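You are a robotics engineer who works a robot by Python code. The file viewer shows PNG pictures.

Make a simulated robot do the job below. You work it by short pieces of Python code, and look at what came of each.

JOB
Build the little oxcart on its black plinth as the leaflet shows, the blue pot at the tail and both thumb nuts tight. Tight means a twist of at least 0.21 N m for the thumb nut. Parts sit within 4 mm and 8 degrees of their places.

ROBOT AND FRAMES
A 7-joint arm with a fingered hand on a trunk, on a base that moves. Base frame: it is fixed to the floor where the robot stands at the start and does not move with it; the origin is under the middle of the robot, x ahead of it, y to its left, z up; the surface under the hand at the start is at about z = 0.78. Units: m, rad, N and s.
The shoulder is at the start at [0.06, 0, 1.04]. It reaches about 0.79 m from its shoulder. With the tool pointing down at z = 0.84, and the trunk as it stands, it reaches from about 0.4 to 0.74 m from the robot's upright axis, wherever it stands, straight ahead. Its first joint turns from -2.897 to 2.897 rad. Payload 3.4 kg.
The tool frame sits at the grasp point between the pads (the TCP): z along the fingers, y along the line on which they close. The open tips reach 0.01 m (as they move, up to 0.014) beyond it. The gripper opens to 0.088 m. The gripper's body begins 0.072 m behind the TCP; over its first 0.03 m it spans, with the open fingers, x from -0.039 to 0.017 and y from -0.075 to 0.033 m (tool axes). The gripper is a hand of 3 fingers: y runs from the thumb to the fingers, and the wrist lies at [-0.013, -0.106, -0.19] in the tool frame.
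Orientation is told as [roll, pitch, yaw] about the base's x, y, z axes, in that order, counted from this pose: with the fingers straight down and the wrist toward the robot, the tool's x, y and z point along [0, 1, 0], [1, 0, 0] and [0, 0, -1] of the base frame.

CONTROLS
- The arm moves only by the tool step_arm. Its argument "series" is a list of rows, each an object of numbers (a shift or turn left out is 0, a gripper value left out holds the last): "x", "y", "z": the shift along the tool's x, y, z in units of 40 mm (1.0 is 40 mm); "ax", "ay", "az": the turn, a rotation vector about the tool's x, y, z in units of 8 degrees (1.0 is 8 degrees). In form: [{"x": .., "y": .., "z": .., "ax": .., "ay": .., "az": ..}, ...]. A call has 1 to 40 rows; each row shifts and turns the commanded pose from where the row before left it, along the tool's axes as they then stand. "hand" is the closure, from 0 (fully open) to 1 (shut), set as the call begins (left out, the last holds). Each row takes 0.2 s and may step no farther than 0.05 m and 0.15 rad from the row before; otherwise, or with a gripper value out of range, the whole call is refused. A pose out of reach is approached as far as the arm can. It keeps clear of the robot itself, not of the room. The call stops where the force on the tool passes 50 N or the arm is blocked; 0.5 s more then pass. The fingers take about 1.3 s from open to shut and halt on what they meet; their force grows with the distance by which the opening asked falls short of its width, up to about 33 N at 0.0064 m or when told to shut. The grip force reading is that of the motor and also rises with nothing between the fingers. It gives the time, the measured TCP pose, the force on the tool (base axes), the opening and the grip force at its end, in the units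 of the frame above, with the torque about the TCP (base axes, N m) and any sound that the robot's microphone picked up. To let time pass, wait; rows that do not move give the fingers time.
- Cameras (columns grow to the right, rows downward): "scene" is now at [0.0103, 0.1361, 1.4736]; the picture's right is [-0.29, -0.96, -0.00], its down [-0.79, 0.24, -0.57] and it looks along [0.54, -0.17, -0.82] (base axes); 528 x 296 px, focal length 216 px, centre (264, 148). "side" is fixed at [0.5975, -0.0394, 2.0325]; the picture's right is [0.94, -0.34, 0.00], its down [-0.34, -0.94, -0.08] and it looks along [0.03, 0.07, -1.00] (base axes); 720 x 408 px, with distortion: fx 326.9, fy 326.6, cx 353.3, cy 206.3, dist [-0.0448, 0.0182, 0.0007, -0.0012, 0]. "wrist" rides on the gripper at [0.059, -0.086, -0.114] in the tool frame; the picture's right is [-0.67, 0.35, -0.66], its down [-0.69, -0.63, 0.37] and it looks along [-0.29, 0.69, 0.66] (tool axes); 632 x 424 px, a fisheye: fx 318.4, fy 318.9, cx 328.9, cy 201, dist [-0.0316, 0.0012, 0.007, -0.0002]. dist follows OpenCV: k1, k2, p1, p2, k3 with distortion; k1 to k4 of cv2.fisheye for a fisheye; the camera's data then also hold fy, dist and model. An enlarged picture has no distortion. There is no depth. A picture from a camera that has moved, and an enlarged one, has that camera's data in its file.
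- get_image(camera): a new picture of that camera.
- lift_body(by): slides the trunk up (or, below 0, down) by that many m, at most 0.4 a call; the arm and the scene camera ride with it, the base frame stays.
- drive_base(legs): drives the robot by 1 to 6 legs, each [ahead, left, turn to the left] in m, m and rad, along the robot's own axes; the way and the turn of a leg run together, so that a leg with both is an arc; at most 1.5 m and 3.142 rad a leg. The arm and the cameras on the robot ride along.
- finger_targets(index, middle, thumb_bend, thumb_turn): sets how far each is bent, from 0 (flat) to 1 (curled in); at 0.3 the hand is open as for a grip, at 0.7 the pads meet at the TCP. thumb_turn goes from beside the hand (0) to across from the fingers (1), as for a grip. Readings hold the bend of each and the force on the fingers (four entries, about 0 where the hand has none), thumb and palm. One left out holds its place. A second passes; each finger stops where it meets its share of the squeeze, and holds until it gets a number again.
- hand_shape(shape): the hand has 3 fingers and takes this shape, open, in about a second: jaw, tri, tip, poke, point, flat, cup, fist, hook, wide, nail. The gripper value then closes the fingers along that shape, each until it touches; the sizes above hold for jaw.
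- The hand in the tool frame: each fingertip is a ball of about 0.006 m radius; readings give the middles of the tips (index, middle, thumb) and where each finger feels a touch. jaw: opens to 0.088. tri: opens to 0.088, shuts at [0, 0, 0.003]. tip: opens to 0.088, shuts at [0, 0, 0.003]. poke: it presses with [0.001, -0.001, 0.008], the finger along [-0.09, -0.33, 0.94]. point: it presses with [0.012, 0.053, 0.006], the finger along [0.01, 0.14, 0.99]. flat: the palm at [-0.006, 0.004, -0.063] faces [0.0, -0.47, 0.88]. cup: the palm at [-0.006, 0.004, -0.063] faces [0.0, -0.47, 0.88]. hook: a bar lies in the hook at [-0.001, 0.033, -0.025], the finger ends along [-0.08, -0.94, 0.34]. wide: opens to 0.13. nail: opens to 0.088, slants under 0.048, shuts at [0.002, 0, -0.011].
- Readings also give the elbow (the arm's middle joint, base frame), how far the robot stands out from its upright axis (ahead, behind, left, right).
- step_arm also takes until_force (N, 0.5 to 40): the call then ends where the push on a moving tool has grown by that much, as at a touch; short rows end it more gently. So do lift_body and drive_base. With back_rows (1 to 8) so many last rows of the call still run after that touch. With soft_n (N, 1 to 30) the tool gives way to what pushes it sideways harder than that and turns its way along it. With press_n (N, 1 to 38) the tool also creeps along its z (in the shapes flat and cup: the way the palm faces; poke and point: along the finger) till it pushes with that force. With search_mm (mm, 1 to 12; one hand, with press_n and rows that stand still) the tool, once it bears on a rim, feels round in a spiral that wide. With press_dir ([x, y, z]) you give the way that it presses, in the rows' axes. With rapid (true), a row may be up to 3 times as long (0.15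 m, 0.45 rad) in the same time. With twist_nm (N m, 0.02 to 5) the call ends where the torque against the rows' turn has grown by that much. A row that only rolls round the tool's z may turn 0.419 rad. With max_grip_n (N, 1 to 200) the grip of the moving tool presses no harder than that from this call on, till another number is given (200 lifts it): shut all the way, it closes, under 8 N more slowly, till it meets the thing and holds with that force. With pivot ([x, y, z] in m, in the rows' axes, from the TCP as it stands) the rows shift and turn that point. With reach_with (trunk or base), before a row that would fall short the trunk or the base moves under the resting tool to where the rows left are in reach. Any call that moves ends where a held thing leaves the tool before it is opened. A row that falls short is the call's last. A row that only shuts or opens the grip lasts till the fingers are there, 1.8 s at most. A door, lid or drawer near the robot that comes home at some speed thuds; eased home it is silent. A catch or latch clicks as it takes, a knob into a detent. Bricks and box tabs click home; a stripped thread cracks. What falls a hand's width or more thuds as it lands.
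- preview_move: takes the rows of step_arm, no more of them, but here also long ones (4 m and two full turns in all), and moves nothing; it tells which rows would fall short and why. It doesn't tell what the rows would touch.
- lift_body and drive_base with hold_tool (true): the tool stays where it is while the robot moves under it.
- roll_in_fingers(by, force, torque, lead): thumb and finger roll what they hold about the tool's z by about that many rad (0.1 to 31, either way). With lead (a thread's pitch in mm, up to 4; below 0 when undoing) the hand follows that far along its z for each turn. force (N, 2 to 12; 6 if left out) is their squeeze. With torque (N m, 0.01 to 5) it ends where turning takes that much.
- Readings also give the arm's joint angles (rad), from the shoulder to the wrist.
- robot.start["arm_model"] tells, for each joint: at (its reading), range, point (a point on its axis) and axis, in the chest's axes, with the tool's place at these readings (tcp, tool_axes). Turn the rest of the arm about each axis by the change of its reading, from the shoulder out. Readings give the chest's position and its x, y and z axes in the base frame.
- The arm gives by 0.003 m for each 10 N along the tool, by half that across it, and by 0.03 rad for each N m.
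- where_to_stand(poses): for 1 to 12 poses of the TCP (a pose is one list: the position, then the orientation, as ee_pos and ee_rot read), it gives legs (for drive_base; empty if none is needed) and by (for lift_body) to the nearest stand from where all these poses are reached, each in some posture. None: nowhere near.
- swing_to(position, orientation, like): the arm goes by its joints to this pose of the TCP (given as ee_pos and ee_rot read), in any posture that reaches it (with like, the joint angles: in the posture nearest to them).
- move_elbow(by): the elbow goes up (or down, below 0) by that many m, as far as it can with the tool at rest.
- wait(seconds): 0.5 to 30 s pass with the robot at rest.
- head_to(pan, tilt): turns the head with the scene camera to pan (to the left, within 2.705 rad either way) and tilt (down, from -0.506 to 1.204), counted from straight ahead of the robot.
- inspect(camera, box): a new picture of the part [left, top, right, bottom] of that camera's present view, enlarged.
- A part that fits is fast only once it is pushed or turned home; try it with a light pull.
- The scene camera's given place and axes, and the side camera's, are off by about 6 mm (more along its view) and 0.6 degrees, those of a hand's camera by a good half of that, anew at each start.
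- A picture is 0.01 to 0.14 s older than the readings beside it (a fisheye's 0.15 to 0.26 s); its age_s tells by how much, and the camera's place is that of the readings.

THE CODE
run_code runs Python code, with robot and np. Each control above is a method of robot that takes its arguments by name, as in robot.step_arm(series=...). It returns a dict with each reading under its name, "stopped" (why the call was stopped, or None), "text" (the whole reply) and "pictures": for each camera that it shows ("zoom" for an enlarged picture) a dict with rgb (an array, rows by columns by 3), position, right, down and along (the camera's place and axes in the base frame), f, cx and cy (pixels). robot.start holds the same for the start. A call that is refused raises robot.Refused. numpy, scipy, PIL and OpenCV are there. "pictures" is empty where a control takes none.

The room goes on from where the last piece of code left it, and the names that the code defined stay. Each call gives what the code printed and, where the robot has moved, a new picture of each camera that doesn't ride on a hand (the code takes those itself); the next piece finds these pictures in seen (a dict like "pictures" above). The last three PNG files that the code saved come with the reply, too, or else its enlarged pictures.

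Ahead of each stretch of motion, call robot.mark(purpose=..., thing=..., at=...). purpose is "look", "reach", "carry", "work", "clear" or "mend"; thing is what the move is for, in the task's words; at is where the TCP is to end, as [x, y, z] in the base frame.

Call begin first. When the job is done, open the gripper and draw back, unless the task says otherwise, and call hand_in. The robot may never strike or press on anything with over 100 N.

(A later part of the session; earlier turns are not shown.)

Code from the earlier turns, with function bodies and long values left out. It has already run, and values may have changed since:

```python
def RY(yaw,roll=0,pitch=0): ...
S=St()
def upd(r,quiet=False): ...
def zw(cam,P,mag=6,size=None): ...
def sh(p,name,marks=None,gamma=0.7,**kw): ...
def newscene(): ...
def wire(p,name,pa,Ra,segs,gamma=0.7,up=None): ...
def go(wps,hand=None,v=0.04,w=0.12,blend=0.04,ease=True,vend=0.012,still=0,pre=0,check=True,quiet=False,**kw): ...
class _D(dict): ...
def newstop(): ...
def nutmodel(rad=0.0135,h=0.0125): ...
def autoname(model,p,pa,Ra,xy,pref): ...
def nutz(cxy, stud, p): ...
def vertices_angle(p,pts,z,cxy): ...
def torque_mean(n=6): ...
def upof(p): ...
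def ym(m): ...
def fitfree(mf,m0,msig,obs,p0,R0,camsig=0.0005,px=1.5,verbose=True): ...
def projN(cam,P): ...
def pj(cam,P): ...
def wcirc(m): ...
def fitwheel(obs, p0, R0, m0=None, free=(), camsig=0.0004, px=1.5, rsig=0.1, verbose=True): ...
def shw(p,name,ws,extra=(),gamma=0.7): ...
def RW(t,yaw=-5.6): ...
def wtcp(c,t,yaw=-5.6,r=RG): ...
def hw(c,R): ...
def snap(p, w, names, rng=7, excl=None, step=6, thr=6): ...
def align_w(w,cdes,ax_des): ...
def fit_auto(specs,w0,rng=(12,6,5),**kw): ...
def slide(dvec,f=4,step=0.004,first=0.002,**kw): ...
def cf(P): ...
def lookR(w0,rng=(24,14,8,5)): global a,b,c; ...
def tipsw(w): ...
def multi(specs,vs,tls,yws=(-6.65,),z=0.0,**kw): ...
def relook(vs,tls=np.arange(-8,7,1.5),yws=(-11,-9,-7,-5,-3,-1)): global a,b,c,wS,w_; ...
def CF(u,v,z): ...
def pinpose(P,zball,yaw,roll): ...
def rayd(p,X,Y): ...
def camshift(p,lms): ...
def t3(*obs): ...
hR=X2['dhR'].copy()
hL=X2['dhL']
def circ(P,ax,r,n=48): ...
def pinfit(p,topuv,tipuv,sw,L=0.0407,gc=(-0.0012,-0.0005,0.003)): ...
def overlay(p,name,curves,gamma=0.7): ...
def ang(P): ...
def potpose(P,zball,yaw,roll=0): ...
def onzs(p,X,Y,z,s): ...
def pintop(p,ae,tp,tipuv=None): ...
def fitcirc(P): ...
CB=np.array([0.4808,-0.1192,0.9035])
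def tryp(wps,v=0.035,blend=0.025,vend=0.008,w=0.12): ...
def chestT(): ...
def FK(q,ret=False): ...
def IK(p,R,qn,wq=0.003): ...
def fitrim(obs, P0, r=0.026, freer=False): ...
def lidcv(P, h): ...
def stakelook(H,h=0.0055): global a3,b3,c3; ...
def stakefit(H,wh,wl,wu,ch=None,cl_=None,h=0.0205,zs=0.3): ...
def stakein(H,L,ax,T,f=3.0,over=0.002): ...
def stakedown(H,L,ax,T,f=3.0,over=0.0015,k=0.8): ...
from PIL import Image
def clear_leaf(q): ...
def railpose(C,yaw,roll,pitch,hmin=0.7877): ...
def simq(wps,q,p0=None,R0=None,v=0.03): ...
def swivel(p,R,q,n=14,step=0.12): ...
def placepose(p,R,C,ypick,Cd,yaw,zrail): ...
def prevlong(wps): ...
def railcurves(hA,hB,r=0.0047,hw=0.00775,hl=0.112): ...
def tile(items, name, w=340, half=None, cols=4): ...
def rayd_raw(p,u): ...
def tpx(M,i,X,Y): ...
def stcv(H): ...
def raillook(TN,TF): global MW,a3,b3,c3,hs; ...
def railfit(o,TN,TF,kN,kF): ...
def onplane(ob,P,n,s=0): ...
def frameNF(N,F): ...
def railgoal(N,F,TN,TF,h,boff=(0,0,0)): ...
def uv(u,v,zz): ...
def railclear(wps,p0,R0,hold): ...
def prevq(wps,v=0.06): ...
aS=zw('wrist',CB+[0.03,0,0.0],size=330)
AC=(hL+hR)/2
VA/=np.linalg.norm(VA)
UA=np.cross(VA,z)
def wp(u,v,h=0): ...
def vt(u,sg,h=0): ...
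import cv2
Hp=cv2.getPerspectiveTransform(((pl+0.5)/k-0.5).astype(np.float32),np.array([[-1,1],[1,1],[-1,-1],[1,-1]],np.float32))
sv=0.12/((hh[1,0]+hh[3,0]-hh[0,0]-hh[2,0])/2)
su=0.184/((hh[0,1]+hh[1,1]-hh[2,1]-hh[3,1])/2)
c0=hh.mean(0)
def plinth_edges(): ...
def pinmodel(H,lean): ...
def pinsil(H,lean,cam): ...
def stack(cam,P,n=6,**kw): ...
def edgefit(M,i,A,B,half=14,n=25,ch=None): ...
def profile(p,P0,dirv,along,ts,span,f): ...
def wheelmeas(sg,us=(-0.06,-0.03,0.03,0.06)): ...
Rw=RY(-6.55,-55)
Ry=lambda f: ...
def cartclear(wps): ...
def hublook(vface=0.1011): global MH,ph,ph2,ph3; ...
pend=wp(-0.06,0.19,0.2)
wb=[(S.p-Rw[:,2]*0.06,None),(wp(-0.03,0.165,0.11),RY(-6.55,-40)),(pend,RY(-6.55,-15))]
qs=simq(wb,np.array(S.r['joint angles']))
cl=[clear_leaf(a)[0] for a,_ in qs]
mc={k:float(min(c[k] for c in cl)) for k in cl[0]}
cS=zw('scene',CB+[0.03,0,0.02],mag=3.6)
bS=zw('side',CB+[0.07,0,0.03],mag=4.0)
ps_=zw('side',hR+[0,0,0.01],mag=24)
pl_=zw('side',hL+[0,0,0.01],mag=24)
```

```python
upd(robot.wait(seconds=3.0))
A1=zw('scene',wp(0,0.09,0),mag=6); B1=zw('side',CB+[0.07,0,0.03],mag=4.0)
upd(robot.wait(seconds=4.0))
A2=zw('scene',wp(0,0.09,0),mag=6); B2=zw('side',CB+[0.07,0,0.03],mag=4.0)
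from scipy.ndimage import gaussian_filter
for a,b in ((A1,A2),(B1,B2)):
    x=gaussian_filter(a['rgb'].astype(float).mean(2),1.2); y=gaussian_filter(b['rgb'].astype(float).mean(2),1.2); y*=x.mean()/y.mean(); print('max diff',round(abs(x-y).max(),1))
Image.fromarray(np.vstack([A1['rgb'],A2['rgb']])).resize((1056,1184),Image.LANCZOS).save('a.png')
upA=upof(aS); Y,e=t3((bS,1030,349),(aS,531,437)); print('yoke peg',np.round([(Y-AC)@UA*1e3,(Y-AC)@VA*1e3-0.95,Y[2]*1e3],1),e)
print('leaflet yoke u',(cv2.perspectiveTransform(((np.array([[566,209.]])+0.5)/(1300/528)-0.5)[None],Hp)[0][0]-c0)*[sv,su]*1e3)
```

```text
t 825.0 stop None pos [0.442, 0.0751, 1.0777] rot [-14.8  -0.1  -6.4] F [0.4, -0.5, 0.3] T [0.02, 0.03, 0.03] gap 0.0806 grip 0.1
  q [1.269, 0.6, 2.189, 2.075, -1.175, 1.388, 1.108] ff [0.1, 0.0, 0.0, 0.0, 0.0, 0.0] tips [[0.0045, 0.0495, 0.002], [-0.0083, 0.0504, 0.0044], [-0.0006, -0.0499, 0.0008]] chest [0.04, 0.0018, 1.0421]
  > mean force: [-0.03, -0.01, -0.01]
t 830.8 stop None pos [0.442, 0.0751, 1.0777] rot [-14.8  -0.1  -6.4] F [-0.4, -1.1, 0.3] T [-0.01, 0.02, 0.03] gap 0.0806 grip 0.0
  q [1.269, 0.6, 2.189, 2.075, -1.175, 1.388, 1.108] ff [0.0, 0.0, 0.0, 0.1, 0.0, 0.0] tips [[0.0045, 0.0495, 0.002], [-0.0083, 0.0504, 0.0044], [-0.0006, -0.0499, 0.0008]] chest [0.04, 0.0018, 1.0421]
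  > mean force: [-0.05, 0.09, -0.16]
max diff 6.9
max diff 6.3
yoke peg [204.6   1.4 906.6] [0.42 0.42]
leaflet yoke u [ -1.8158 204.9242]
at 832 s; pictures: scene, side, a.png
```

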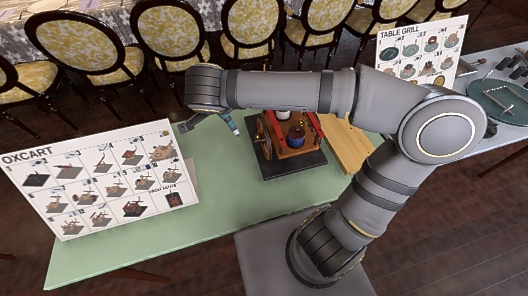

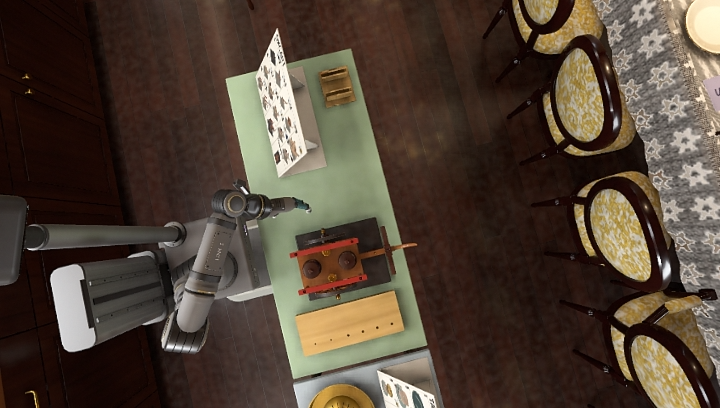

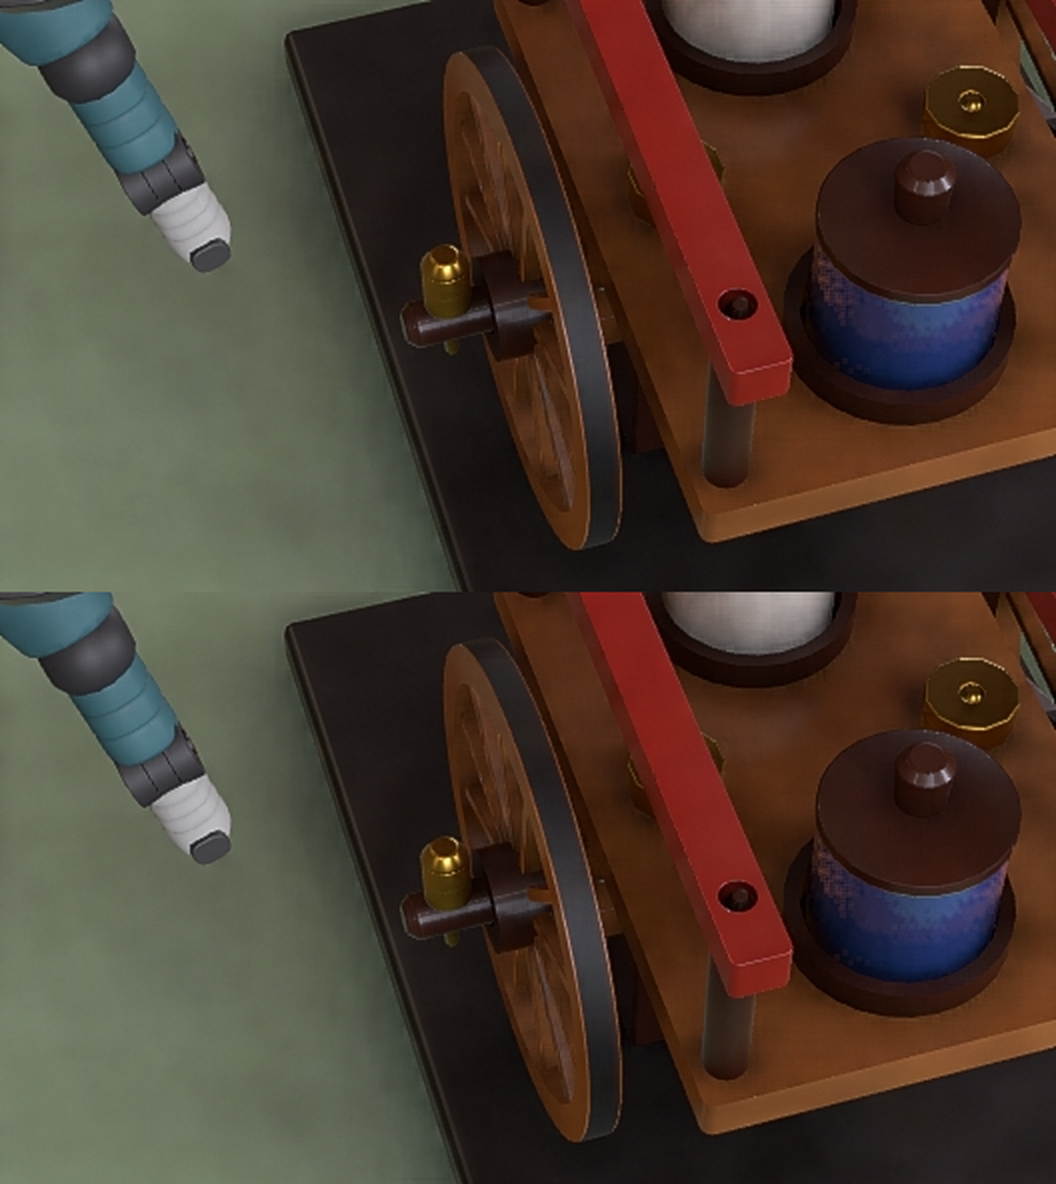

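Request:
hand_in()

```text
Handed in.
```

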